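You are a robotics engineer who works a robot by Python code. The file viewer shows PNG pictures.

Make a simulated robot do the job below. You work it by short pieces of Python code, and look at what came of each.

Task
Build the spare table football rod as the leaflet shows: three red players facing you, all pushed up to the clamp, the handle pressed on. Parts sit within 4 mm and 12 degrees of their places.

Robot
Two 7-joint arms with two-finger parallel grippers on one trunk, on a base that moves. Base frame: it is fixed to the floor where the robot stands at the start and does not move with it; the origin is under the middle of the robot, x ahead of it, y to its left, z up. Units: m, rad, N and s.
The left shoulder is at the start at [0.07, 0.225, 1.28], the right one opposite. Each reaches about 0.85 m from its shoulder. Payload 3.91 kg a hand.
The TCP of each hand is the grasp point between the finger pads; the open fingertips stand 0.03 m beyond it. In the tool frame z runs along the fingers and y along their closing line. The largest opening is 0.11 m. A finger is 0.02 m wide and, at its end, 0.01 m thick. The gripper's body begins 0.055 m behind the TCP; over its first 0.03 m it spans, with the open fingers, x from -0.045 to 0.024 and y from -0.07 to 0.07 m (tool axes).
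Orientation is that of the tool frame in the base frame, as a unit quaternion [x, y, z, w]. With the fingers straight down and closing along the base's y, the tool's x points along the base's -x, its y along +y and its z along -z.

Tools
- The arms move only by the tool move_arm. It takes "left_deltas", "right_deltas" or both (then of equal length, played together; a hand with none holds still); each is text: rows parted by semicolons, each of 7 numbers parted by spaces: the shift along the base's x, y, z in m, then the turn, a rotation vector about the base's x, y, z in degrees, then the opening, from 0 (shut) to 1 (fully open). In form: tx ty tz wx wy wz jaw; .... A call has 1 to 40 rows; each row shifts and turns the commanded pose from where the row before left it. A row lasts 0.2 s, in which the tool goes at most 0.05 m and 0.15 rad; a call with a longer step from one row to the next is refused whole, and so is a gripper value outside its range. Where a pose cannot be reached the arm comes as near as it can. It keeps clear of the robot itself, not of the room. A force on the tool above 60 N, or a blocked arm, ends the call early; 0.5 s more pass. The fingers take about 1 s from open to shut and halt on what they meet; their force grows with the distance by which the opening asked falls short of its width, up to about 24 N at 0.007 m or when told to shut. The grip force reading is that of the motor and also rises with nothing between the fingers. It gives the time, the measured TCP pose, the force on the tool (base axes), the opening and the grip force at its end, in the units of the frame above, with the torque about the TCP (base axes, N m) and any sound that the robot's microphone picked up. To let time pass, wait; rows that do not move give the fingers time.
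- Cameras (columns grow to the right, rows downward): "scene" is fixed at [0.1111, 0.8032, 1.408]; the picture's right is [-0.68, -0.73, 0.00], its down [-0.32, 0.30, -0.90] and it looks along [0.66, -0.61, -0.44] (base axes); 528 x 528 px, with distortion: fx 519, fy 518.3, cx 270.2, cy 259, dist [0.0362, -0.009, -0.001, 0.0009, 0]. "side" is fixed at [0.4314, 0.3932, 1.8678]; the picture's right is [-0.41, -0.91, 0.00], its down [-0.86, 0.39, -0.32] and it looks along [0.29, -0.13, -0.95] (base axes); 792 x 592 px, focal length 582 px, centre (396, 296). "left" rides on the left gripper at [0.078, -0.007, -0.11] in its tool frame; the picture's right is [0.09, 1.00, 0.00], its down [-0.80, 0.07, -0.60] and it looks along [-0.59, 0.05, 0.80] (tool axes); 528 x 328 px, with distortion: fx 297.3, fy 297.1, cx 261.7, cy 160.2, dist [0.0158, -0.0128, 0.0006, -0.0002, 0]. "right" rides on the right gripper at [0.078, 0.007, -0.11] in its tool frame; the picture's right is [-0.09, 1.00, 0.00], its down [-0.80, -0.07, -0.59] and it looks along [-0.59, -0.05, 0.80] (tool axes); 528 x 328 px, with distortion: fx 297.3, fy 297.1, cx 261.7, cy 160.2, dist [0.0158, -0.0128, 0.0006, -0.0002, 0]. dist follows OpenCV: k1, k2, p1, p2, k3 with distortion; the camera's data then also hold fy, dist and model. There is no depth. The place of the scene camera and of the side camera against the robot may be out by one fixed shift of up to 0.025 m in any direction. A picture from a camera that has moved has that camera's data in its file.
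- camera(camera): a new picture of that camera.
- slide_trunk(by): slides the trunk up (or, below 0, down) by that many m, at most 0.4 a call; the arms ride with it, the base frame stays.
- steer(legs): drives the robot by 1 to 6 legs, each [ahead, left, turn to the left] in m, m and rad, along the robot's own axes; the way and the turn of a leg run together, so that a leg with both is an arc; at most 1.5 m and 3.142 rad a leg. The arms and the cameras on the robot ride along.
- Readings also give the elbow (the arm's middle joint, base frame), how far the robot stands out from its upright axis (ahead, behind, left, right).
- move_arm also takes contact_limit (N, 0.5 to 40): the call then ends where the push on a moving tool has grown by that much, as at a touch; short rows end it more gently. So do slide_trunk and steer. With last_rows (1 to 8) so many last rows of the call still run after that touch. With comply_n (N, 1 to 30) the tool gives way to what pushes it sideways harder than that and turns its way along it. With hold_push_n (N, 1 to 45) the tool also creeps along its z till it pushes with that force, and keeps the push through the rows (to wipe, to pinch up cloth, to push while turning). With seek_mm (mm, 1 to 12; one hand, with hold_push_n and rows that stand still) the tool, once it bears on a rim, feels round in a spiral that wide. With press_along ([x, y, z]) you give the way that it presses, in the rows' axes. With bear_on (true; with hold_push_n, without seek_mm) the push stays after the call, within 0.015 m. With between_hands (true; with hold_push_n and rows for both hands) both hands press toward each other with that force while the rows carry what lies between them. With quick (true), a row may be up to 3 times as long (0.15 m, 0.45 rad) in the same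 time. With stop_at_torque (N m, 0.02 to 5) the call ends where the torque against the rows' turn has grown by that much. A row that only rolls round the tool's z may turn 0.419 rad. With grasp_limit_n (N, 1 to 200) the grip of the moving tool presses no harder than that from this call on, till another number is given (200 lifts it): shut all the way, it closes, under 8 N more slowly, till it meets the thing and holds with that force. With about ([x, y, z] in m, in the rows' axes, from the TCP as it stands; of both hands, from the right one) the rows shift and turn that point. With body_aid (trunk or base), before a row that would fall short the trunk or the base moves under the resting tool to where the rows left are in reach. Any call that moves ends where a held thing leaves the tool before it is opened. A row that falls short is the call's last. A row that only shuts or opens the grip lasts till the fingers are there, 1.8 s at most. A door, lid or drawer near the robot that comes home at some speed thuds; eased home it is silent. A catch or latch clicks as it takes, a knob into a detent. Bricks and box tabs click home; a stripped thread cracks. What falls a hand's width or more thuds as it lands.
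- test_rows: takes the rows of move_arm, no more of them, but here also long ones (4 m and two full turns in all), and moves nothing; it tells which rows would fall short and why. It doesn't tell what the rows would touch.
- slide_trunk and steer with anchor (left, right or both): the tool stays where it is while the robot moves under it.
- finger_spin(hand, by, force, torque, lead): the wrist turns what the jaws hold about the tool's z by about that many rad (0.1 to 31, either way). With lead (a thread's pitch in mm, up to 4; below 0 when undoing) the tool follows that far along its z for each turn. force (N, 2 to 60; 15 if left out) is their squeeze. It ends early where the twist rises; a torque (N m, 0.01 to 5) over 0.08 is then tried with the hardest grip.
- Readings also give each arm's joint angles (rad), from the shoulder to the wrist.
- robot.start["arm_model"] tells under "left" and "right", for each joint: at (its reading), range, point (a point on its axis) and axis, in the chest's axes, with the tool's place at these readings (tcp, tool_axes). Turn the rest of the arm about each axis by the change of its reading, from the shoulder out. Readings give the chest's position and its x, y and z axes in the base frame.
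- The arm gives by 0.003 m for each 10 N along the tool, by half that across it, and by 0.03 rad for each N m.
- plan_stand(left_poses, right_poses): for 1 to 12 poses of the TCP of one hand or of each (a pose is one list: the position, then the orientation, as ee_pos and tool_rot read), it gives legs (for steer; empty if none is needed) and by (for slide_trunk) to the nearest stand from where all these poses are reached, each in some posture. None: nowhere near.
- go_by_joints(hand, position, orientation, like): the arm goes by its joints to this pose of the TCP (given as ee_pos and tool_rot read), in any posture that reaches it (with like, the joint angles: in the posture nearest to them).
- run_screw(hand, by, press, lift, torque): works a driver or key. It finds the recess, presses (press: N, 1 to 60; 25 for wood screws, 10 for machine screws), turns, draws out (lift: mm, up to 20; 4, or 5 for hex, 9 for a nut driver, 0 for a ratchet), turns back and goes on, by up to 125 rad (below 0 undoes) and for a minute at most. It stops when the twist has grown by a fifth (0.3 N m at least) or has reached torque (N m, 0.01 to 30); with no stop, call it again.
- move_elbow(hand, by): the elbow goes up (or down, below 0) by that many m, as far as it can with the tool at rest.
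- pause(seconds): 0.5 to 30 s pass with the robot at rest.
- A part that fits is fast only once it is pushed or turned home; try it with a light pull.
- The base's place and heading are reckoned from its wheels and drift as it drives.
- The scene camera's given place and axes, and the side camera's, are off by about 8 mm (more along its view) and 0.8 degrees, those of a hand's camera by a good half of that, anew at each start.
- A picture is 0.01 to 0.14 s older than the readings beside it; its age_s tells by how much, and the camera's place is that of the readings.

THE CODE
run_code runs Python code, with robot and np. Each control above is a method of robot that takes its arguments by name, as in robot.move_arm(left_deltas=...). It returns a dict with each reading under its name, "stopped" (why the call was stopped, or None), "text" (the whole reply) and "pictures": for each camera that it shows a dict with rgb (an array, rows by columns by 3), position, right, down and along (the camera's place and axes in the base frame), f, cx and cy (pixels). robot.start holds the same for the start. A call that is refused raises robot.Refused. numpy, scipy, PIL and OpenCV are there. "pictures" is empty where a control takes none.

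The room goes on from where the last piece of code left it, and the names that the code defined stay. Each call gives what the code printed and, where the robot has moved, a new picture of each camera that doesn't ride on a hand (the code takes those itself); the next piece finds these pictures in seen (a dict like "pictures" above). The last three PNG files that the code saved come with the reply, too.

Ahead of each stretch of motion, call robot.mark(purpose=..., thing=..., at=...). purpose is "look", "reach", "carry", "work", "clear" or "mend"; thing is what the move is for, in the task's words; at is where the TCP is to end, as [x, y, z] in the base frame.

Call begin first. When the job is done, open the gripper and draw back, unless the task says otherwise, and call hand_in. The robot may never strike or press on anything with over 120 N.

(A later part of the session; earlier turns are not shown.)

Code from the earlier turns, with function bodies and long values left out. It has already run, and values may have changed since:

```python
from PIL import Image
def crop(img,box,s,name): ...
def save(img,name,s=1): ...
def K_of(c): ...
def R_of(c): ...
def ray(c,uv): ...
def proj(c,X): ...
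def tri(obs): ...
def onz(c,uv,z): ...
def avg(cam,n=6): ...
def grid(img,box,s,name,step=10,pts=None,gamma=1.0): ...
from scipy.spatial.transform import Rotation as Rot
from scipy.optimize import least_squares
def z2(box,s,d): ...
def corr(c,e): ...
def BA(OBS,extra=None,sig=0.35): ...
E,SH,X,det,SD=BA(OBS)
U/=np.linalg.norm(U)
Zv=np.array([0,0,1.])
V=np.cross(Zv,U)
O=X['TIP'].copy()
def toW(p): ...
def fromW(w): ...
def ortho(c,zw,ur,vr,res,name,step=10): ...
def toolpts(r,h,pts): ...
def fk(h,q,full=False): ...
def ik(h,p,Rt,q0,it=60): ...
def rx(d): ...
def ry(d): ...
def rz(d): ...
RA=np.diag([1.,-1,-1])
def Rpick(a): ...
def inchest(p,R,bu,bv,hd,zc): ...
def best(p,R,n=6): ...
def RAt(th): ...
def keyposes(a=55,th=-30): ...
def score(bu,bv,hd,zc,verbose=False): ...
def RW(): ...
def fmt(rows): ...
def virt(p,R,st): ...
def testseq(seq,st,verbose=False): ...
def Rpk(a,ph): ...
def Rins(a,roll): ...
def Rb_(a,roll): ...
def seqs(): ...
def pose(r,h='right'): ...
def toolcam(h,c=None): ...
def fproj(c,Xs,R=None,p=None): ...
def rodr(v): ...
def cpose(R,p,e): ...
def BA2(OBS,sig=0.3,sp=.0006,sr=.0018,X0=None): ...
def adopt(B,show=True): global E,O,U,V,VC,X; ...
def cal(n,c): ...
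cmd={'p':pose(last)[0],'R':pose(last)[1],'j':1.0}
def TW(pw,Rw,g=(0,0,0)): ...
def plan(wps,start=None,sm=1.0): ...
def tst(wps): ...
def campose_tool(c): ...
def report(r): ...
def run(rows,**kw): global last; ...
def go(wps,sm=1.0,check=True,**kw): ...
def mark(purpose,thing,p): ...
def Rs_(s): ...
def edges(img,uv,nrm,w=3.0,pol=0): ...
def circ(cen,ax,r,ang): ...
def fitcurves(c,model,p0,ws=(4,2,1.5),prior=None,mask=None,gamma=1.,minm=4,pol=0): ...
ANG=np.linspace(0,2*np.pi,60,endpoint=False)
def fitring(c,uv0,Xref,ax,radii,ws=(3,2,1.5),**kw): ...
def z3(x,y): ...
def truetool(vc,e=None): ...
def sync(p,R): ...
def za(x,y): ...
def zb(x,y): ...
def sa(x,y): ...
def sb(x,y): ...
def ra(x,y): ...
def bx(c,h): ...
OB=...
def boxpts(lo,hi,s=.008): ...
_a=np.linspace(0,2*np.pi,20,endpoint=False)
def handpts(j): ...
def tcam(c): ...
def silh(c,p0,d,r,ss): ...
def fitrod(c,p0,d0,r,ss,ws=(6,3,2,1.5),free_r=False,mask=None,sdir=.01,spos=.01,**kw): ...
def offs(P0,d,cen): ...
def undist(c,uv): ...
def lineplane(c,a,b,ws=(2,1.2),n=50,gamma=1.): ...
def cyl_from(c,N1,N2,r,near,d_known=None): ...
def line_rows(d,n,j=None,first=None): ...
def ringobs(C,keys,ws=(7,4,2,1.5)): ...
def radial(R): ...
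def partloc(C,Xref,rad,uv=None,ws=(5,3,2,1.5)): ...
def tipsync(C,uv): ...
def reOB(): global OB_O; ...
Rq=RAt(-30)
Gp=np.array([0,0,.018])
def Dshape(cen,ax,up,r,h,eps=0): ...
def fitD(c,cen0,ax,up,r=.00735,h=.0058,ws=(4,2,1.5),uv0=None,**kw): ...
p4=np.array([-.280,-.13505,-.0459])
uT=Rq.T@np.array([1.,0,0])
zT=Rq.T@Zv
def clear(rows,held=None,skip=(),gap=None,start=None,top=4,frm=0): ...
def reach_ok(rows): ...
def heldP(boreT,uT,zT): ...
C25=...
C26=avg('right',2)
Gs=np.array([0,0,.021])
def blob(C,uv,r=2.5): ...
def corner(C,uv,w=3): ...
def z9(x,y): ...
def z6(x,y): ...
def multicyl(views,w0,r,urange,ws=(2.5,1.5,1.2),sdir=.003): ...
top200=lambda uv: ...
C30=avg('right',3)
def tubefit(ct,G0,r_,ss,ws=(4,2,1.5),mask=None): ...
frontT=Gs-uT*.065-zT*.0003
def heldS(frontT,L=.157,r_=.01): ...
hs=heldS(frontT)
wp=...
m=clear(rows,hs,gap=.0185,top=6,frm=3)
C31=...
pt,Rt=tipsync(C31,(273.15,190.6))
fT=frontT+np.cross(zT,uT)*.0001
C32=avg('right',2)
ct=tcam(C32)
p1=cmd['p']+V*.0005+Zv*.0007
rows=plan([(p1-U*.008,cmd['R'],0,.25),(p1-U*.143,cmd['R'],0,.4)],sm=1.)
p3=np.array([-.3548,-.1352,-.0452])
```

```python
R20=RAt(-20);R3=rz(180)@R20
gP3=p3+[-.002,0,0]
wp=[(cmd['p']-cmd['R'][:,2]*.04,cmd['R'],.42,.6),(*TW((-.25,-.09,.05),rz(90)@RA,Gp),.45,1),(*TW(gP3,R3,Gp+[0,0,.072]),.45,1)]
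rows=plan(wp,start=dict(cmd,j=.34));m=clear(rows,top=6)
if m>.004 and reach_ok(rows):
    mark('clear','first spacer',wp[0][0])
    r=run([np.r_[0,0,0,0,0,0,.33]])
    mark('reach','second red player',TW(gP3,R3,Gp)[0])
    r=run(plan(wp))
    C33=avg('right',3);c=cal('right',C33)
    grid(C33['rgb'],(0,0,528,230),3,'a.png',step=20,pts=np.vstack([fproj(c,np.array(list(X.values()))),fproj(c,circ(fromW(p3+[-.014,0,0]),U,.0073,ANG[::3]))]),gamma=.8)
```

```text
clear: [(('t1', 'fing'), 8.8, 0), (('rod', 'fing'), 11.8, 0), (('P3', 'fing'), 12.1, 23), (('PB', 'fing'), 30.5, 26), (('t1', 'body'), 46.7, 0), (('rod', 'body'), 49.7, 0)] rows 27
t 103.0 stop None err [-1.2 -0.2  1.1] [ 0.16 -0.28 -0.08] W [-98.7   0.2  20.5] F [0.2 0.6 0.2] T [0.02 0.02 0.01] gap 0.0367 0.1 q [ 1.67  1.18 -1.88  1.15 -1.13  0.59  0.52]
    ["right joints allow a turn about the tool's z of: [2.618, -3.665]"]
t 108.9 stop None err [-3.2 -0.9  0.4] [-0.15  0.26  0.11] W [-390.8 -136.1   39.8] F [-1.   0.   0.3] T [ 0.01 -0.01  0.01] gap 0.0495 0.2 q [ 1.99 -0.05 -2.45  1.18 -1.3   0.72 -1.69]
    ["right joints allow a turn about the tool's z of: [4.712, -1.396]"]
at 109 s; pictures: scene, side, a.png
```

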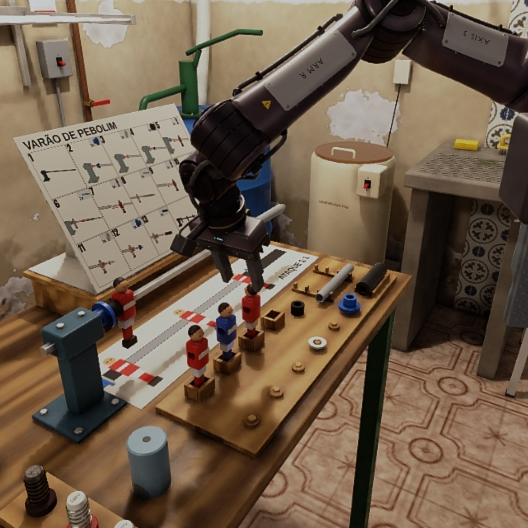

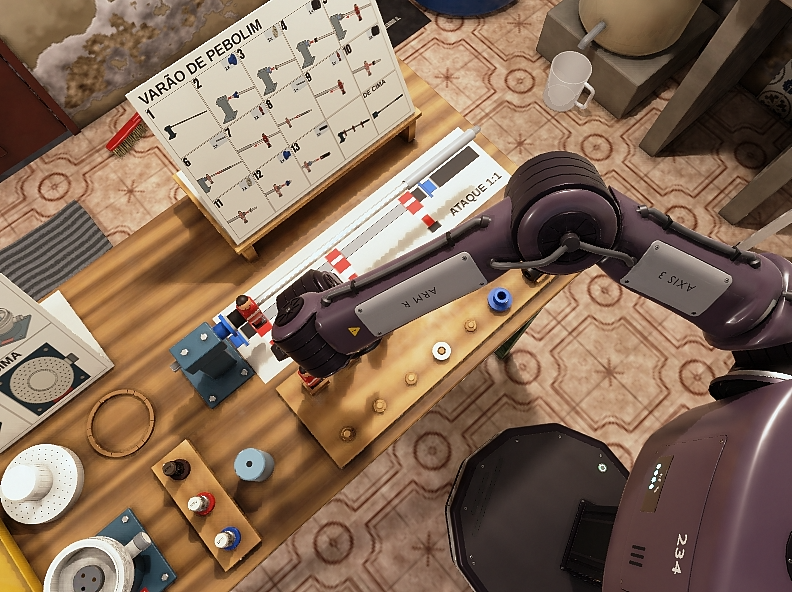

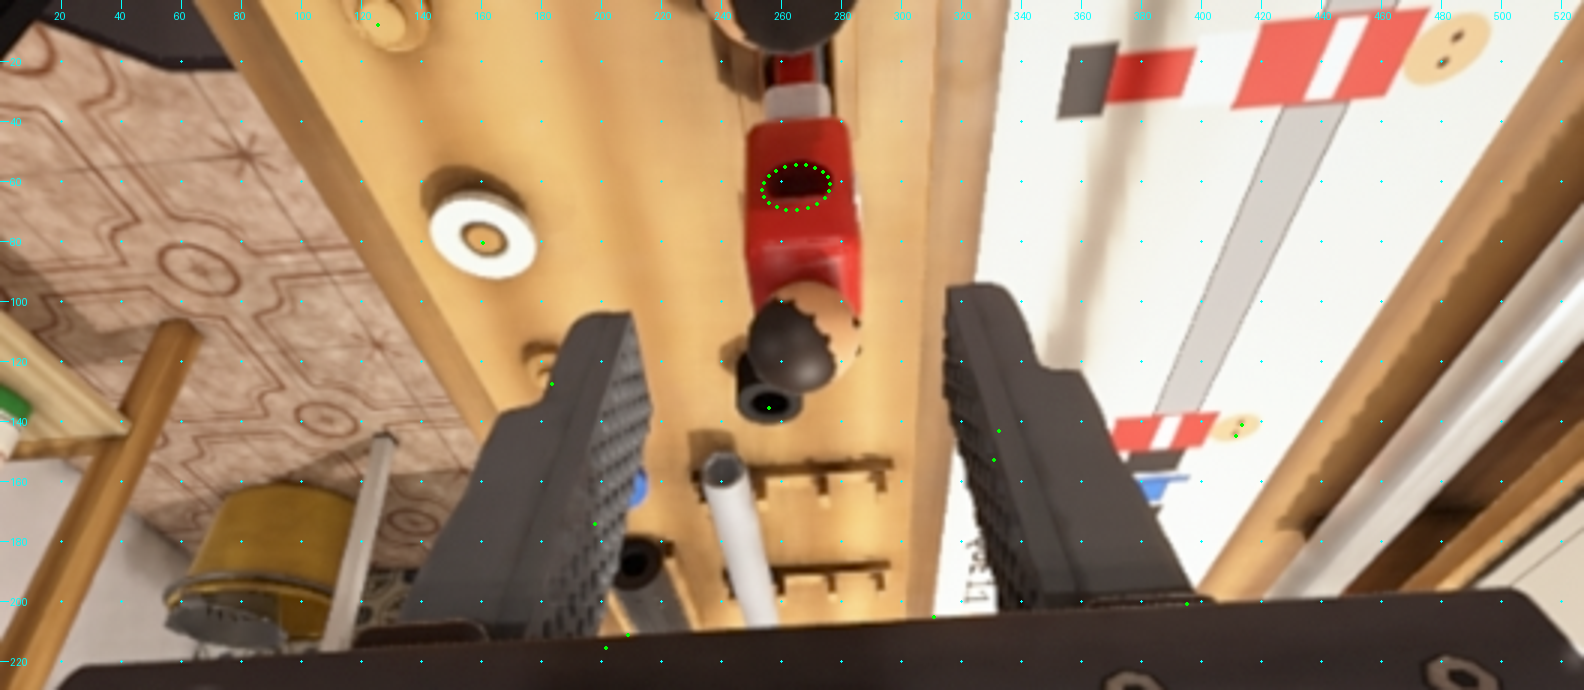

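```python
def pnp(C,obs,sp=.0008,sr=.0018,sig=.3):
    c=cal('right',C);R0=R_of(c);t0=np.array(c['position']);ks=list(obs);Xs=np.array([X[k] for k in ks]);uv=np.array([obs[k] for k in ks])
    def f(e):
        R,t=cpose(R0,t0,e);return np.r_[(fproj(c,Xs,R,t)-uv).ravel()/sig,e[:3]/sp,e[3:]/sr]
    s=least_squares(f,np.zeros(6),loss='soft_l1',f_scale=2,x_scale=.001);R,t=cpose(R0,t0,s.x)
    d=dict(c);d['position']=t;d['right'],d['down'],d['along']=R
    print('pnp',(s.x*1000).round(1),(s.fun[:-6]*sig).round(1));return d
o,allp=ringobs(C33,['W2','K2'],ws=(3,2,1.5))
o['E2']=blob(C33,z3(1241,423),2);o['E1']=blob(C33,z3(1235,433),2)
c=pnp(C33,o)
cen,rh,err,pts=fitD(c,fromW(p3+[-.014,0,0]),U,Zv,h=.0052);print(toW(cen)*1000,rh,err)
cen2,rh2,err2,pts2=fitD(VC[4],fromW(p3+[-.014,0,0]),U,Zv,h=.0052,ws=(2,1.5,1));print('c1',toW(cen2)*1000,rh2,err2)
cen2,rh2,err2,pts2=fitD(VC[4],fromW(p4+[-.014,0,0]),U,Zv,h=.0052,ws=(2,1.5,1));print('c1 p4',toW(cen2)*1000,rh2,err2)
print('tray',toW(X['TFL'])[2])
pt,Rt=truetool(c);print('true-cmd',RW().T@(pt-cmd['p'])*1000,np.degrees(RW().T@Rot.from_matrix(Rt@cmd['R'].T).as_rotvec()))
```

```text
W2 [ 0.4 -0.9] [0.0162] 0.06
K2 [ 0.4 -1.1] [0.0076 0.0132] 0.12
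pnp [-0.3  0.7 -0.8 -1.3  0.6  0.2] [-0.  -0.  -0.3  0.1  0.2 -0.   0.1  0.1]
[-368.8    -134.8032  -45.5952] [0.0072 0.005 ] 0.08962756441053309
c1 [-368.8    -147.7917  -47.3979] [ 0.0074 -0.0063] 0.18221654643087712
c1 p4 [-294.     -135.212   -44.7137] [0.0072 0.0051] 0.06559817327388939
tray -0.1253389717765162
true-cmd [-2.1369 -1.211   0.4949] [-0.3412  0.1469  0.0787]
at 109 s; pictures: none, as the robot has not moved
```

```python
sync(pt,Rt)
p3=np.array([-.3546,-.1348,-.0454]);gP3=p3+[-.002,0,0]
rows=plan([(*TW(gP3,R3,Gp),.36,.45)],sm=.7);m=clear(rows,top=4)
if m>.003 and reach_ok(rows):
    r=run(rows)
    r=run([np.r_[0,0,0,0,0,0,0]])
    C34=avg('right',2);ct=tcam(C34)
    uT=R20.T@np.array([1.,0,0]);zT=R20.T@Zv;bT0=Gp+uT*.012
    boreT,rh,err,pts=fitD(ct,bT0,uT,zT,h=.0052);print('bore off (W mm)',R20@(boreT-bT0)*1000,rh,err)
    grid(C34['rgb'],(200,40,330,210),5,'a.png',step=10,gamma=.8,pts=pts)
    hp=heldP(boreT,uT,zT);OB.pop('P3')
    for off in((.04,-.025,.03),(.04,-.025,.04),(.038,-.027,.035)):
        p_,R_=TW(off,R20,boreT);print(off,fproj(ct,R_.T@(O-p_)))
```

```text
clear: [(('P3', 'fing'), 6.3, 4), (('PB', 'body'), 17.2, 4), (('P3', 'body'), 26.2, 4), (('PB', 'fing'), 28.2, 0)] rows 5
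t 111.1 stop None err [ 0.7  1.4 -1.7] [0.2  0.21 0.01] W [-362.  -133.4  -30.1] F [ 0.4 -0.3 -0.2] T [-0.02  0.02 -0.04] gap 0.0391 0.1 q [ 1.87  0.03 -2.46  1.24 -1.2   0.56 -1.62]
    ["right joints allow a turn about the tool's z of: [4.712, -1.396]"]
t 112.1 stop None err [ 0.5  1.9 -1.3] [0.17 0.05 0.01] W [-362.2 -132.9  -29.7] F [0.6 0.6 0.4] T [0.02 0.02 0.02] gap 0.0246 24.1 q [ 1.87  0.03 -2.46  1.23 -1.2   0.57 -1.62]
    ["right joints allow a turn about the tool's z of: [4.712, -1.396]"]
bore off (W mm) [ 0.      0.0219 -0.6616] [0.0075 0.0054] 0.11719321413311135
(0.04, -0.025, 0.03) [[225.418  121.5697]]
(0.04, -0.025, 0.04) [[226.1055 109.51  ]]
(0.038, -0.027, 0.035) [[221.9675 113.537 ]]
at 112 s; pictures: scene, side, a.png
```

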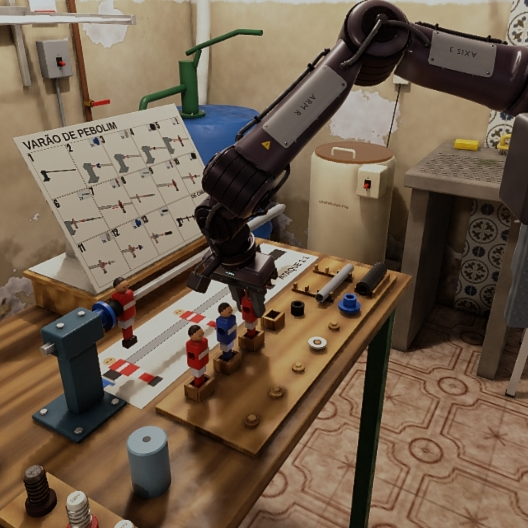

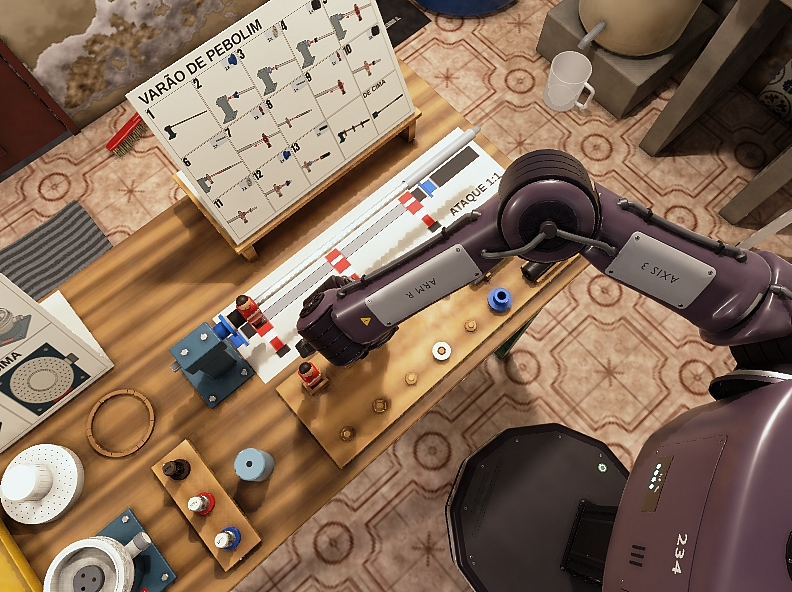

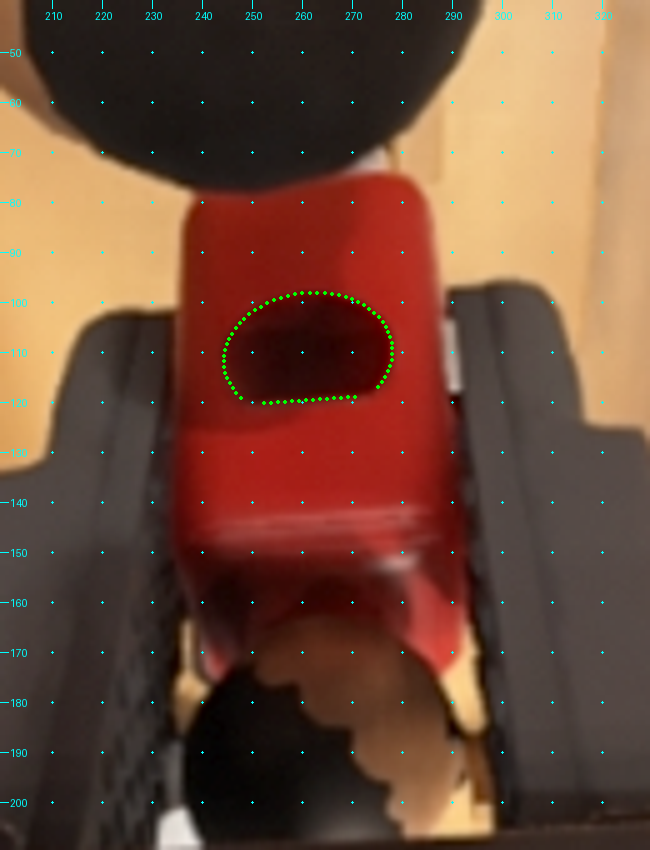

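```python
boreT,rh,err,pts=fitD(ct,bT0+uT*.0017,uT,zT,h=.0052,uv0=fproj(ct,boreT)[0]);print(R20@(boreT-bT0)*1000,rh)
wp=[(cmd['p']+[0,0,.045],cmd['R'],0,.4),(*TW((-.19,-.12,.035),rz(90)@RAt(-5),Gp),0,1),(*TW((.015,-.07,.033),R20,boreT),0,1),(*TW((.04,-.044,.03),R20,boreT),0,.7)]
rows=plan(wp);m=clear(rows,hp,gap=.0245,top=6,frm=3)
if m>.005 and reach_ok(rows):
    mark('carry','second red player',TW((-.313,0,0),R20,boreT)[0])
    r=run(rows)
    C35=avg('right',3);c=cal('right',C35)
    grid(C35['rgb'],(150,30,330,170),8,'b.png',step=10,gamma=.8,pts=np.vstack([fproj(c,circ(O,U,.0047,ANG[::3])),fproj(c,np.array([X[k] for k in('E1','E2','F1','F2')]))]))
```

```text
[ 1.7    -0.0961  0.9107] [0.0074 0.0053]
clear: [(('s3', 'held'), 14.8, 3), (('rod', 'fing'), 24.1, 28), (('s4', 'held'), 26.8, 5), (('rod', 'held'), 26.9, 28), (('t1', 'fing'), 31.5, 27), (('t1', 'held'), 34.1, 28)] rows 29
t 119.1 stop None err [ 1.8  0.1 -0.8] [ 0.08 -0.01 -0.04] W [ 34.3 -43.8  45.3] F [ 0.2 -0.2 -0.1] T [-0.01 -0.03 -0.01] gap 0.0246 23.8 q [ 2.06  1.37 -2.2   1.2  -1.37  0.48  0.27]
    ["right joints allow a turn about the tool's z of: [2.618, -3.316]"]
at 119 s; pictures: scene, side, b.png
```

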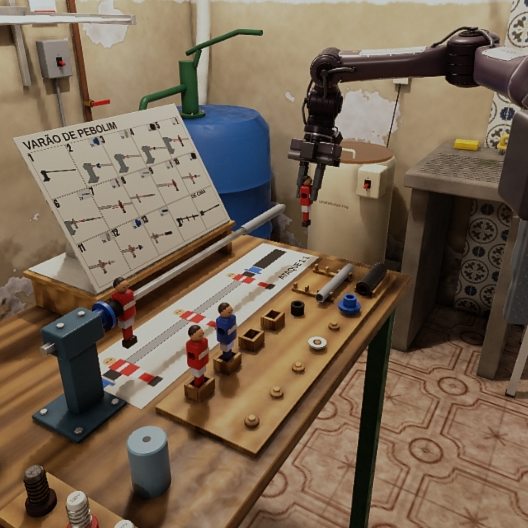

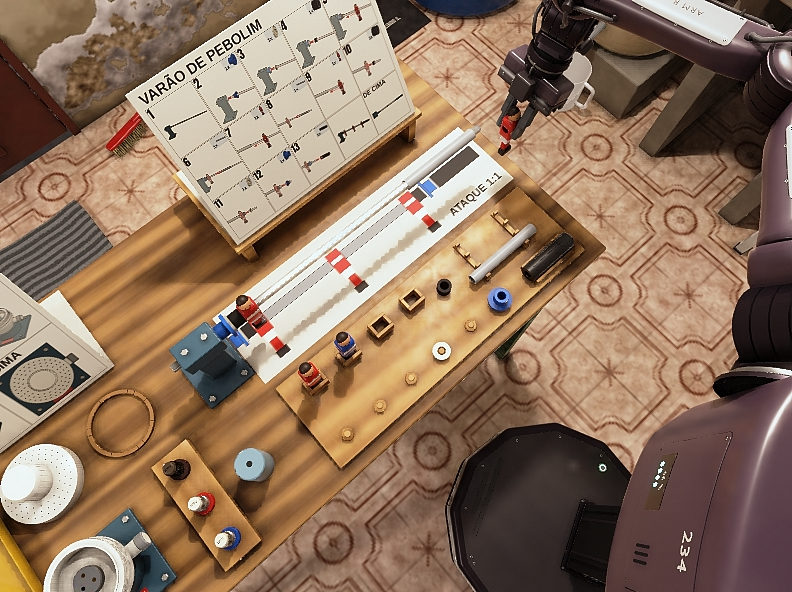

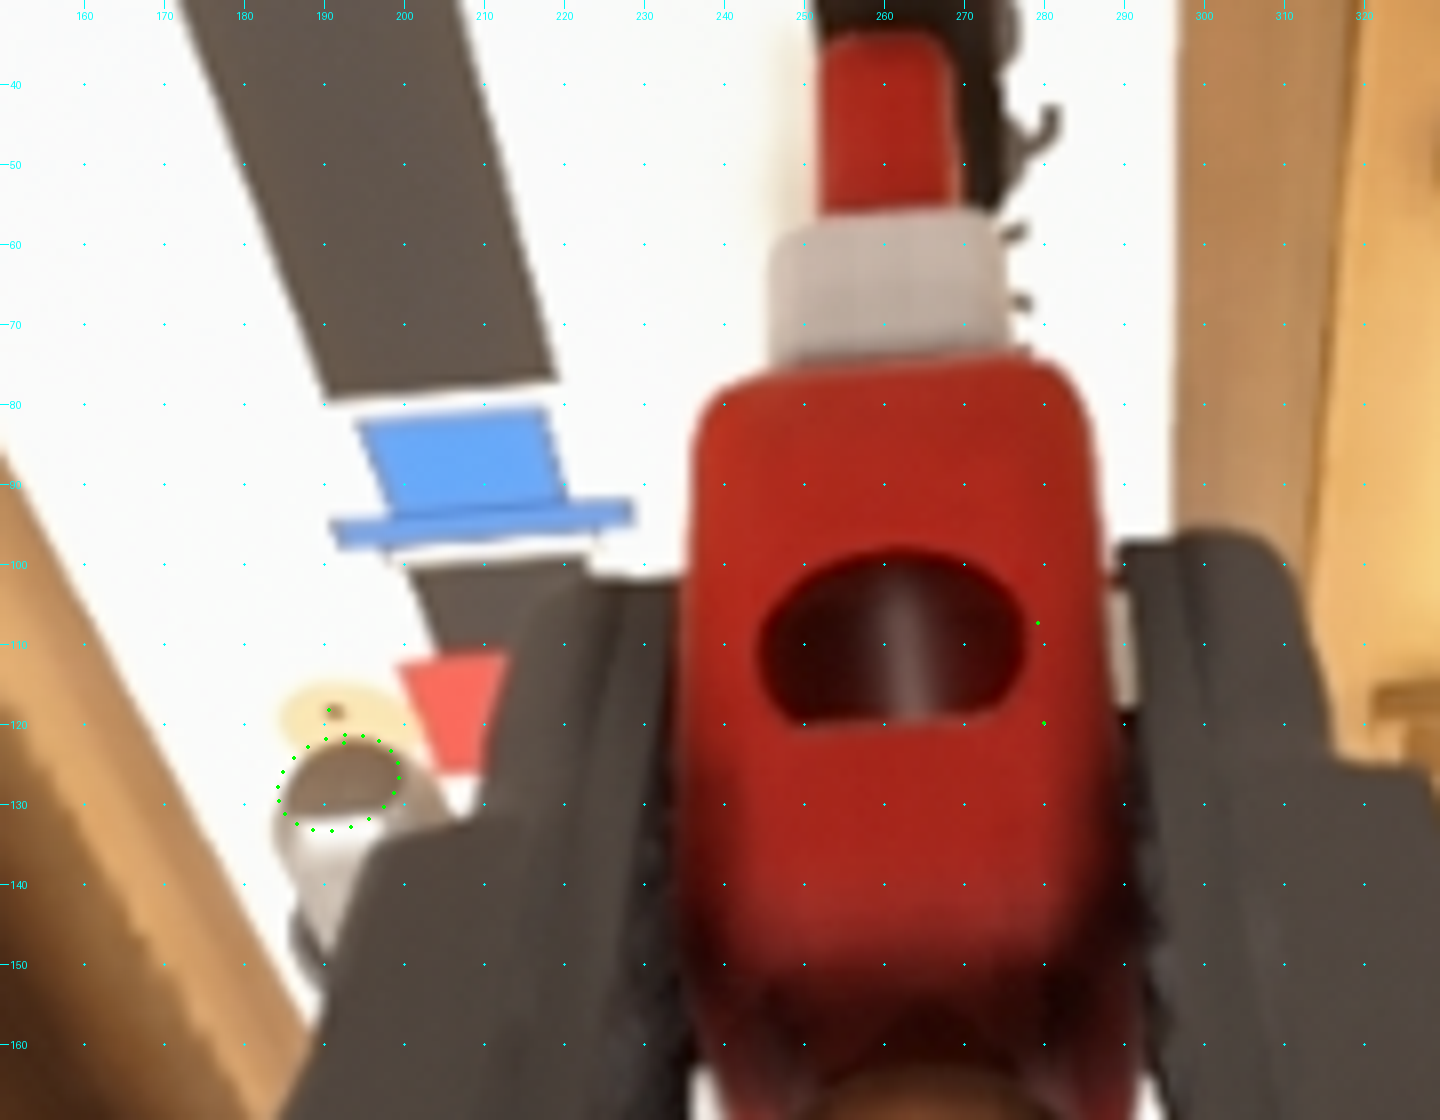

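```python
def width_at(ct,row,cols=(236,287)):
    uv=np.array([[cols[0],row+1.5],[cols[1],row-2.5]],float);out=[]
    for k in range(2):
        pts=uv[k]+np.c_[np.zeros(7),np.arange(-3,4)]
        d,m=edges(ct['rgb'].astype(float),pts,np.tile([1.,0],(7,1)),2.5);out.append([uv[k][0]+np.median(d),uv[k][1]])
    return np.array(out)
def facewidth(C,bT,Rw_,row):
    ct=tcam(C);u_=Rw_.T@np.array([1.,0,0]);P=[]
    for uv in width_at(ct,row):
        o_,v=ray(ct,uv);P.append(o_+v*((bT-o_)@u_)/(v@u_))
    return abs((Rw_@(P[1]-P[0]))[1])*1000
bT25=Gp+(Rq.T@np.array([1.,0,0]))*.012
for row in(88,92): print(facewidth(C25,bT25,Rq,row),facewidth(C26,bT25,Rq,row),facewidth(C35,boreT,R20,row))
ct=tcam(C35);b2,rh,err,pts=fitD(ct,boreT,uT,zT,h=.0052,ws=(2,1.5));print(R20@(b2-boreT)*1000,rh)
c=cal('right',C35)
cen,rh,err,pts=fitD(c,O,U,Zv,r=.0047,h=.0033,ws=(1.5,1.2),uv0=(192.5,127.5));print(fproj(c,cen),rh,err)
```

```text
23.280352466979267 23.321331287589008 23.44709282196837
23.339740004661646 23.363565616054583 23.460805081160473
[-0.      0.062  -0.0192] [0.0074 0.0052]
[[192.6641 127.5959]] [0.0045 0.0032] 0.11057727653604926
at 119 s; pictures: none, as the robot has not moved
```

```python
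o_,v=ray(ct,fproj(ct,b2)[0]);boreT=o_+v*((b2+uT*.0005-o_)@uT)/(v@uT)
pt,Rt=tipsync(C35,(192.6,127.55));sync(pt,Rt)
rows=plan([(*TW((.037,.0003,.0009),R20,boreT),0,.4)],sm=.6);clear(rows,hp,gap=.0245)
r=run(rows)
r=run(line_rows(-U*.047,9),contact_limit=12)
C36=avg('right',2)
grid(C36['rgb'],(200,40,330,200),5,'a.png',step=10,gamma=.8)
```

```text
tip seen-pred [-0.  -0.5  0.3] true-cmd [ 0.8 -0.9 -2.2] [0.02 0.08 0.15]
clear: [(('rod', 'held'), 6.8, 4), (('rod', 'fing'), 9.8, 3), (('t1', 'held'), 22.8, 4), (('t1', 'fing'), 25.4, 4)] rows 5
t 120.4 stop None err [ 0.6 -0.1  0.6] [-0.2   0.11 -0.31] W [29.6  0.3 17.1] F [ 0.3  0.2 -0.5] T [ 0.02 -0.03 -0.02] gap 0.0246 24.4 q [ 1.86  1.16 -2.23  0.92 -1.24  0.67  0.25]
    ["right joints allow a turn about the tool's z of: [2.793, -3.316]"]
t 122.7 stop None err [0.2 0.6 1.1] [-0.29 -0.12 -0.14] W [-17.9   1.   17.6] F [-0.8 -1.2 -2.6] T [-0.02 -0.01  0.01] gap 0.0246 24.5 q [ 1.85  1.16 -2.15  1.05 -1.21  0.58  0.39]
    ["right joints allow a turn about the tool's z of: [2.793, -3.491]"]
at 123 s; pictures: scene, side, a.png
```

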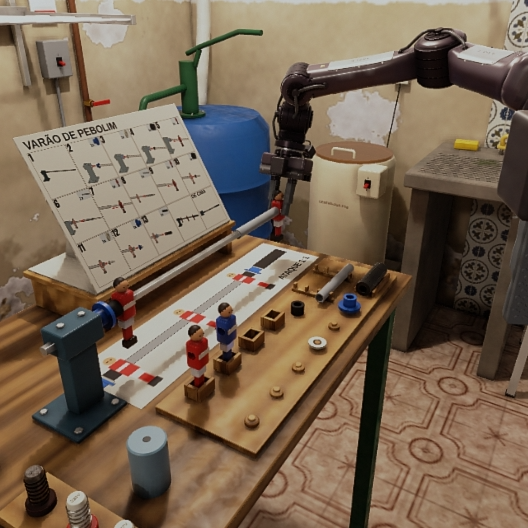

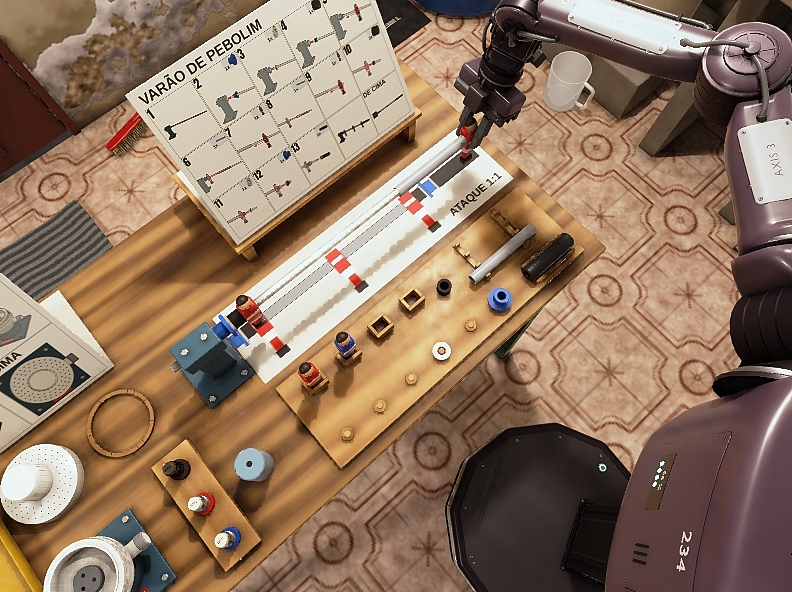

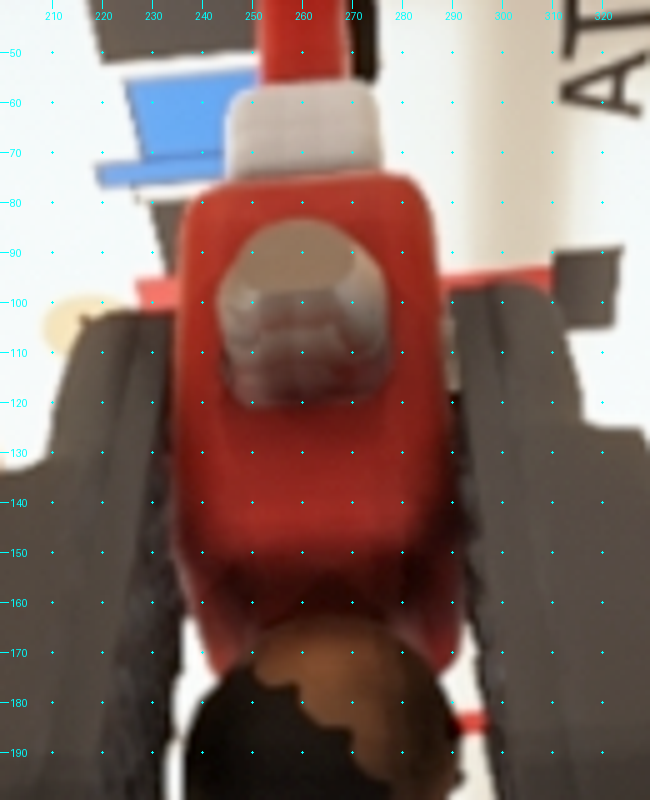

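```python
p1=cmd['p']-V*.0001-Zv*.0005
rows=plan([(p1-U*.01,cmd['R'],0,.35),(p1-U*.290,cmd['R'],0,.45)],sm=1.)
if reach_ok(rows):
    r=run(rows)
    if np.linalg.norm(r['right_wrist_force'])<9:
        r=run(line_rows(-U*.022,7),contact_limit=10)
print('back face by reading',toW(pose(r)[0]+pose(r)[1]@boreT)*1000)
S=avg('side',2);N=avg('scene',2)
a=grid(S['rgb'],(190,200,390,370),4,None,step=10);b=grid(N['rgb'],(60,200,260,370),4,None,step=10,gamma=.7)
w=Image.new('RGB',(a.width*2,a.height));w.paste(a,(0,0));w.paste(b,(a.width,0));w.save('a.png')
```

```text
t 126.5 stop None err [0.2 1.3 1. ] [-0.45 -0.35 -0.36] W [-307.9    1.5   17. ] F [ 1.6 -2.  -5.6] T [-0.03 -0.01  0.04] gap 0.0246 24.0 q [ 1.7   0.68 -1.93  1.11 -1.08  0.43  0.97]
    ["right joints allow a turn about the tool's z of: [2.269, -4.363]"]
t 128.6 stop stopped in row 7 (right hand): the force on the tool changed by as much as was asked; the commanded pose now lies on the row's line, as far along as the tool got err [ 7.9 -0.2  2.1] [-0.45 -0.35 -0.36] W [-322.1    0.1   18.1] F [ 4.7 -1.4 -4. ] T [-0.   -0.05  0.04] gap 0.0246 24.4 q [ 1.7   0.64 -1.94  1.08 -1.06  0.43  0.99]
    ["right joints allow a turn about the tool's z of: [2.269, -4.363]", "stopped in row 7 (right hand): the force on the tool changed by as much as was asked; the commanded pose now lies on the row's line, as far along as the tool got"]
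back face by reading [-313.9693   -0.1454    2.5421]
at 129 s; pictures: scene, side, a.png
```

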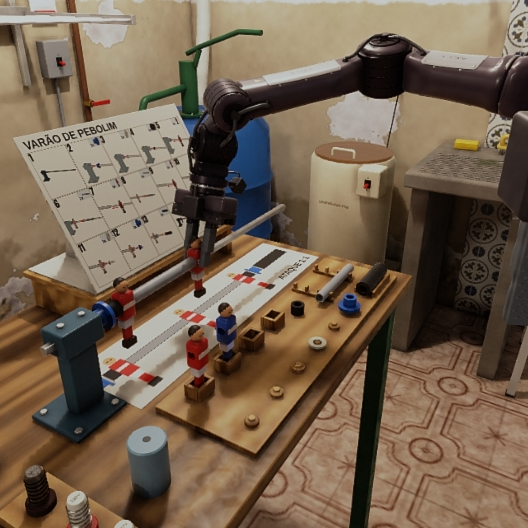

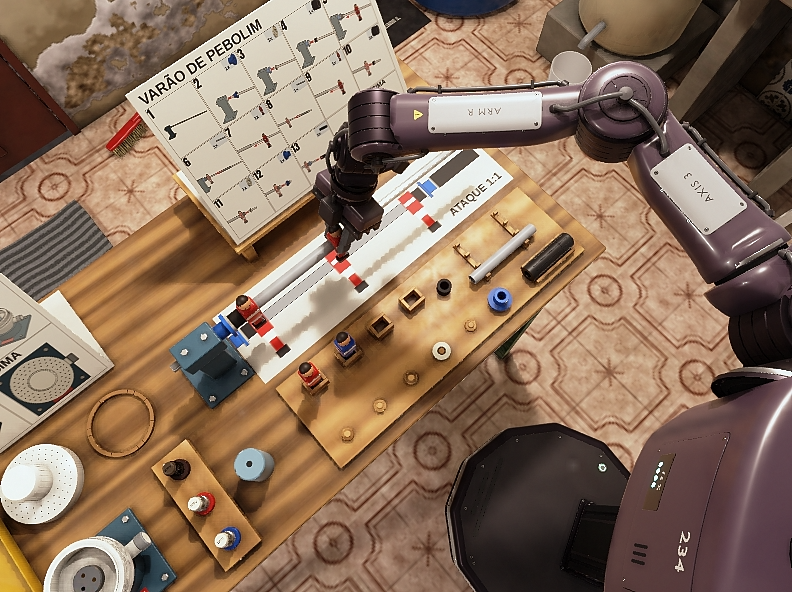

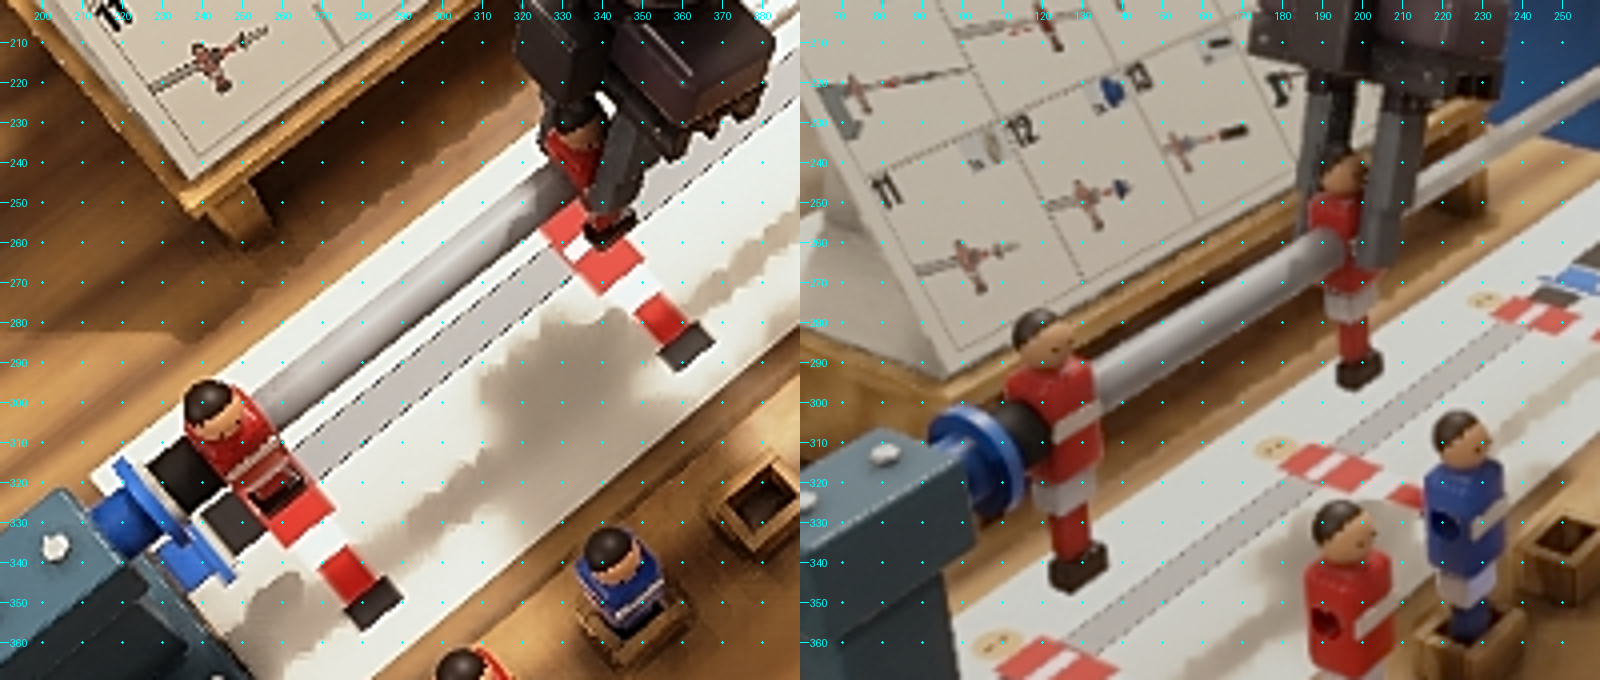

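```python
OB['t1']=bx((-420,0,0),(79,10,10));OB['p2']=bx((-328,0,-17),(14,12,63));OB['H']=bx((-35,-242.4,-107),(55,17,17))
cmd['p']=cmd['p']-np.array([0,0,.0012])
uT=Rq.T@np.array([1.,0,0]);zT=Rq.T@Zv
gS=np.array([-.108,-.181,-.1059])
wp=[(cmd['p']-cmd['R'][:,2]*.045,cmd['R'],.4,.6),(*TW((-.2,-.1,.03),RAt(-25),Gs),.38,1),(*TW(gS,Rq,Gs+[0,0,.05]),.35,1)]
rows=plan(wp,start=dict(cmd,j=.38));m=clear(rows,top=5)
if m>.004 and reach_ok(rows):
    mark('clear','second red player',wp[0][0])
    r=run([np.r_[0,0,0,0,0,0,.37]])
    mark('reach','second spacer',TW(gS,Rq,Gs)[0])
    r=run(plan(wp))
    C37=avg('right',3);c=cal('right',C37)
    grid(C37['rgb'],(0,0,528,230),3,'a.png',step=20,pts=np.vstack([fproj(c,np.array(list(X.values()))),fproj(c,silh(c,fromW(gS),U,.01,np.linspace(-.065,.09,20)))]),gamma=.8)
```

```text
clear: [(('p2', 'fing'), -0.7, 2), (('t1', 'fing'), 11.0, 0), (('rod', 'fing'), 13.6, 2), (('H', 'fing'), 21.0, 10), (('S2', 'fing'), 23.6, 10)] rows 11
at 129 s; pictures: none, as the robot has not moved
```

```python
wp=[(cmd['p']-cmd['R'][:,2]*.055+U*.022,cmd['R'],.4,.6),(*TW((-.19,-.1,.03),RAt(-25),Gs),.38,1),(*TW(gS,Rq,Gs+[0,0,.05]),.35,1)]
rows=plan(wp,start=dict(cmd,j=.38));m=clear(rows,top=5)
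if m>.004 and reach_ok(rows):
    mark('clear','second red player',wp[0][0])
    r=run([np.r_[0,0,0,0,0,0,.37]])
    mark('reach','second spacer',TW(gS,Rq,Gs)[0])
    r=run(plan(wp))
    C37=avg('right',3);c=cal('right',C37)
    grid(C37['rgb'],(0,0,528,230),3,'a.png',step=20,pts=np.vstack([fproj(c,np.array(list(X.values()))),fproj(c,silh(c,fromW(gS),U,.01,np.linspace(-.065,.09,20)))]),gamma=.8)
```

```text
clear: [(('p2', 'fing'), 8.6, 0), (('t1', 'fing'), 10.9, 0), (('rod', 'fing'), 13.9, 0), (('H', 'fing'), 21.0, 11), (('S2', 'fing'), 23.6, 11)] rows 12
t 130.6 stop None err [ 2.1  1.  -0.7] [0. 0. 0.] W [-320.     1.1   16.2] F [-0.5 -0.6  0.2] T [0.01 0.04 0.  ] gap 0.0408 0.1 q [ 1.69  0.65 -1.94  1.08 -1.06  0.43  0.98]
    ["right joints allow a turn about the tool's z of: [2.269, -4.363]"]
t 134.6 stop None err [-1.4  1.3 -0.4] [ 0.19 -0.03  0.18] W [ -73.9 -179.7  -44.8] F [ 0.5 -0.1 -0.1] T [-0.01  0.    0.05] gap 0.0387 0.0 q [ 1.65  1.73 -2.    1.89 -0.94  0.31  0.61]
    ["right joints allow a turn about the tool's z of: [2.443, -3.665]"]
at 135 s; pictures: scene, side, a.png
```

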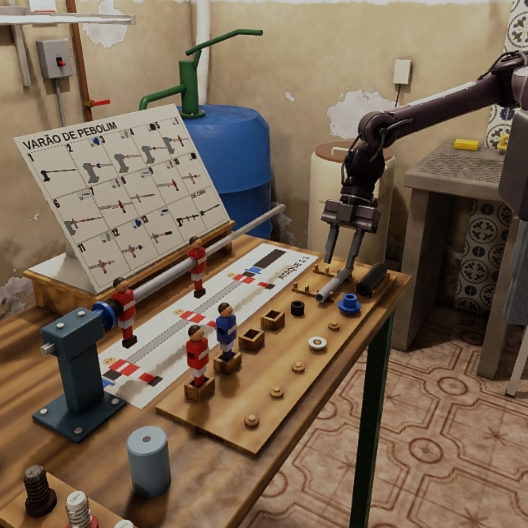

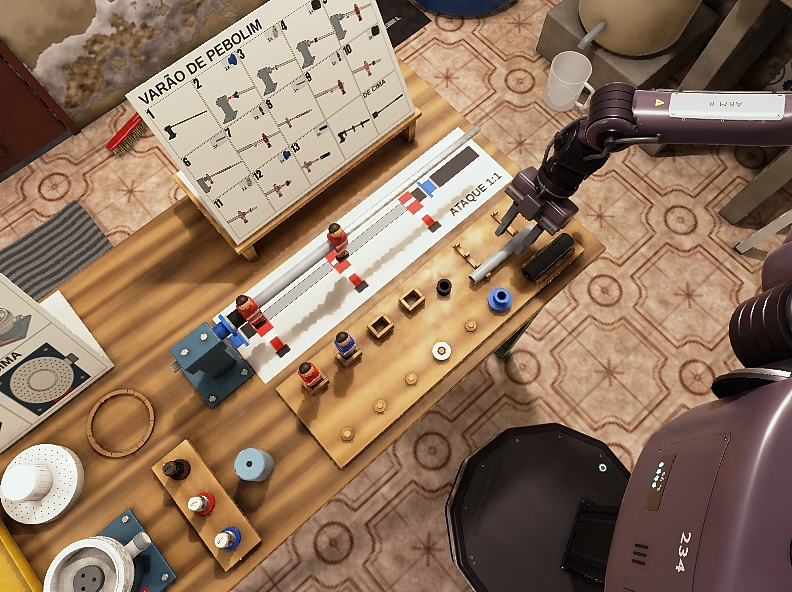

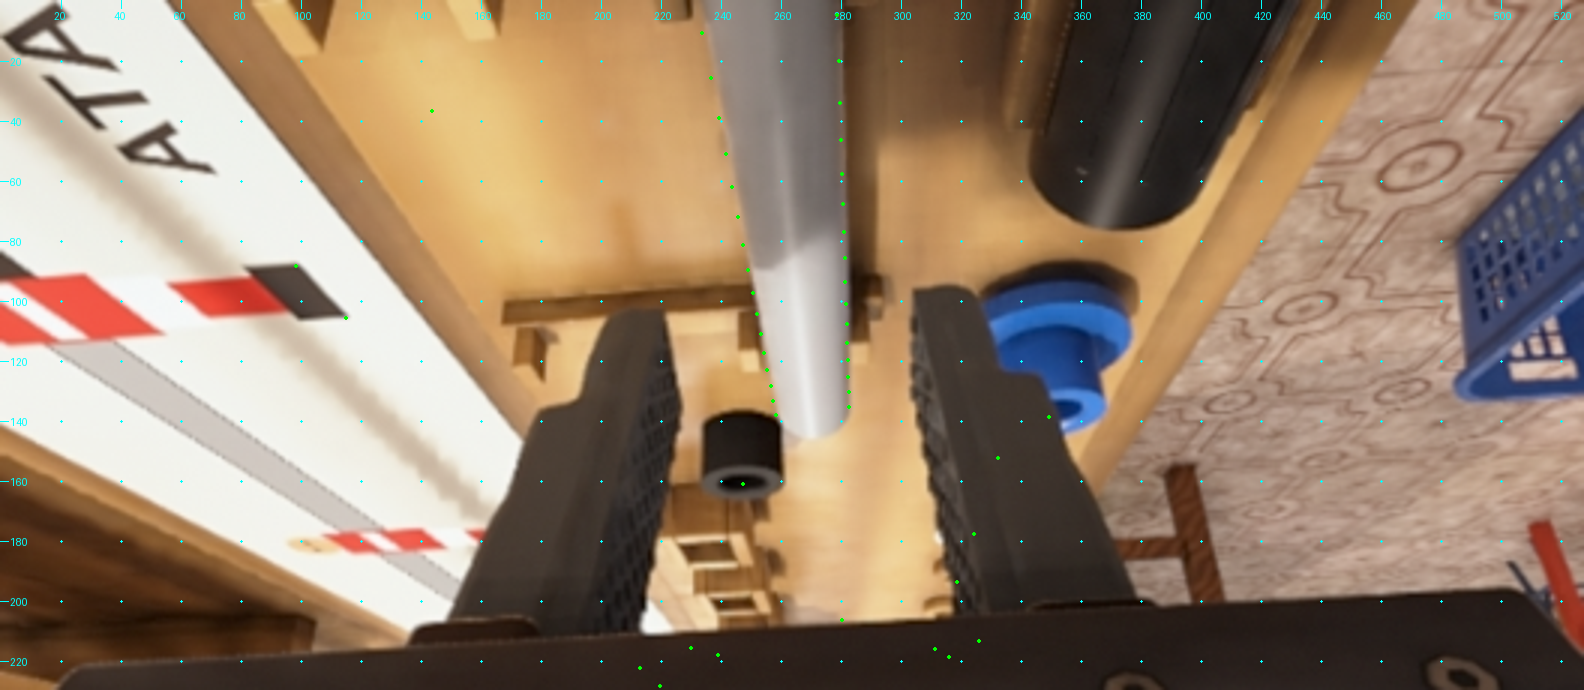

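```python
o,allp=ringobs(C37,['K2'],ws=(2,1.5))
o.update(F1=corner(C37,z3(295,264)),F2=corner(C37,z3(347,317)))
c=pnp(C37,o);V37=c
P0,d,rr,err,uv,tg=fitrod(c,fromW(gS),U,.01005,np.linspace(-.05,.06,40),ws=(2.5,1.5),sdir=.002,spos=.001);print(toW(P0)*1000,err)
pt,Rt=truetool(c);print('true-cmd',RW().T@(pt-cmd['p'])*1000,np.degrees(RW().T@Rot.from_matrix(Rt@cmd['R'].T).as_rotvec()));sync(pt,Rt)
gS[1]=toW(P0)[1]
r=go([(*TW(gS,Rq,Gs),.32,.45)],sm=.7)
r=run([np.r_[0,0,0,0,0,0,0]])
C38=avg('right',3);ct=tcam(C38)
P0,d,uv,tg=tubefit(ct,Gs,.01005,np.r_[np.linspace(-.06,-.02,20),np.linspace(.018,.07,30)])
a=grid(C30['rgb'],(235,140,305,205),10,None,step=10,pts=fproj(ct,circ(frontT,uT,.01,ANG[::2])),gamma=.9);b=grid(C38['rgb'],(235,140,305,205),10,None,step=10,pts=fproj(ct,circ(frontT,uT,.01,ANG[::2])),gamma=.9)
w=Image.new('RGB',(a.width*2,a.height));w.paste(a,(0,0));w.paste(b,(a.width,0));w.save('a.png')
```

```text
K2 [-0.2 -0.1] [0.0076 0.0135] 0.13
pnp [-0.1  0.3 -0.3  0.2  0.  -1.4] [ 0.3 -0.2  0.   0.3 -0.3 -0.1]
[-108.     -181.5146 -105.7775] 0.16839169874166565
true-cmd [ 0.5732  0.5766 -1.1429] [0.2916 0.1254 0.2767]
t 135.9 stop None err [-1.  -0.2  2.2] [-0.12  0.1  -0.08] W [ -98.5 -181.7  -85.5] F [0.1 0.1 0.4] T [ 0.03 -0.02  0.02] gap 0.0356 0.0 q [ 1.57  1.62 -2.09  1.87 -0.75  0.27  0.68]
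    ["right joints allow a turn about the tool's z of: [2.269, -3.665]"]
t 136.9 stop None err [-2.4  2.4  3.3] [ 0.01  0.06 -0.21] W [ -99.9 -179.1  -84.4] F [-0.5  2.7 -0.4] T [ 0.05  0.   -0.01] gap 0.0181 24.0 q [ 1.57  1.62 -2.09  1.87 -0.75  0.27  0.68]
    ["right joints allow a turn about the tool's z of: [2.269, -3.665]"]
tube off W [ 0.   -0.16 -0.18] dir [ 0.9997  0.0022 -0.024 ] 0.14
at 137 s; pictures: scene, side, a.png
```

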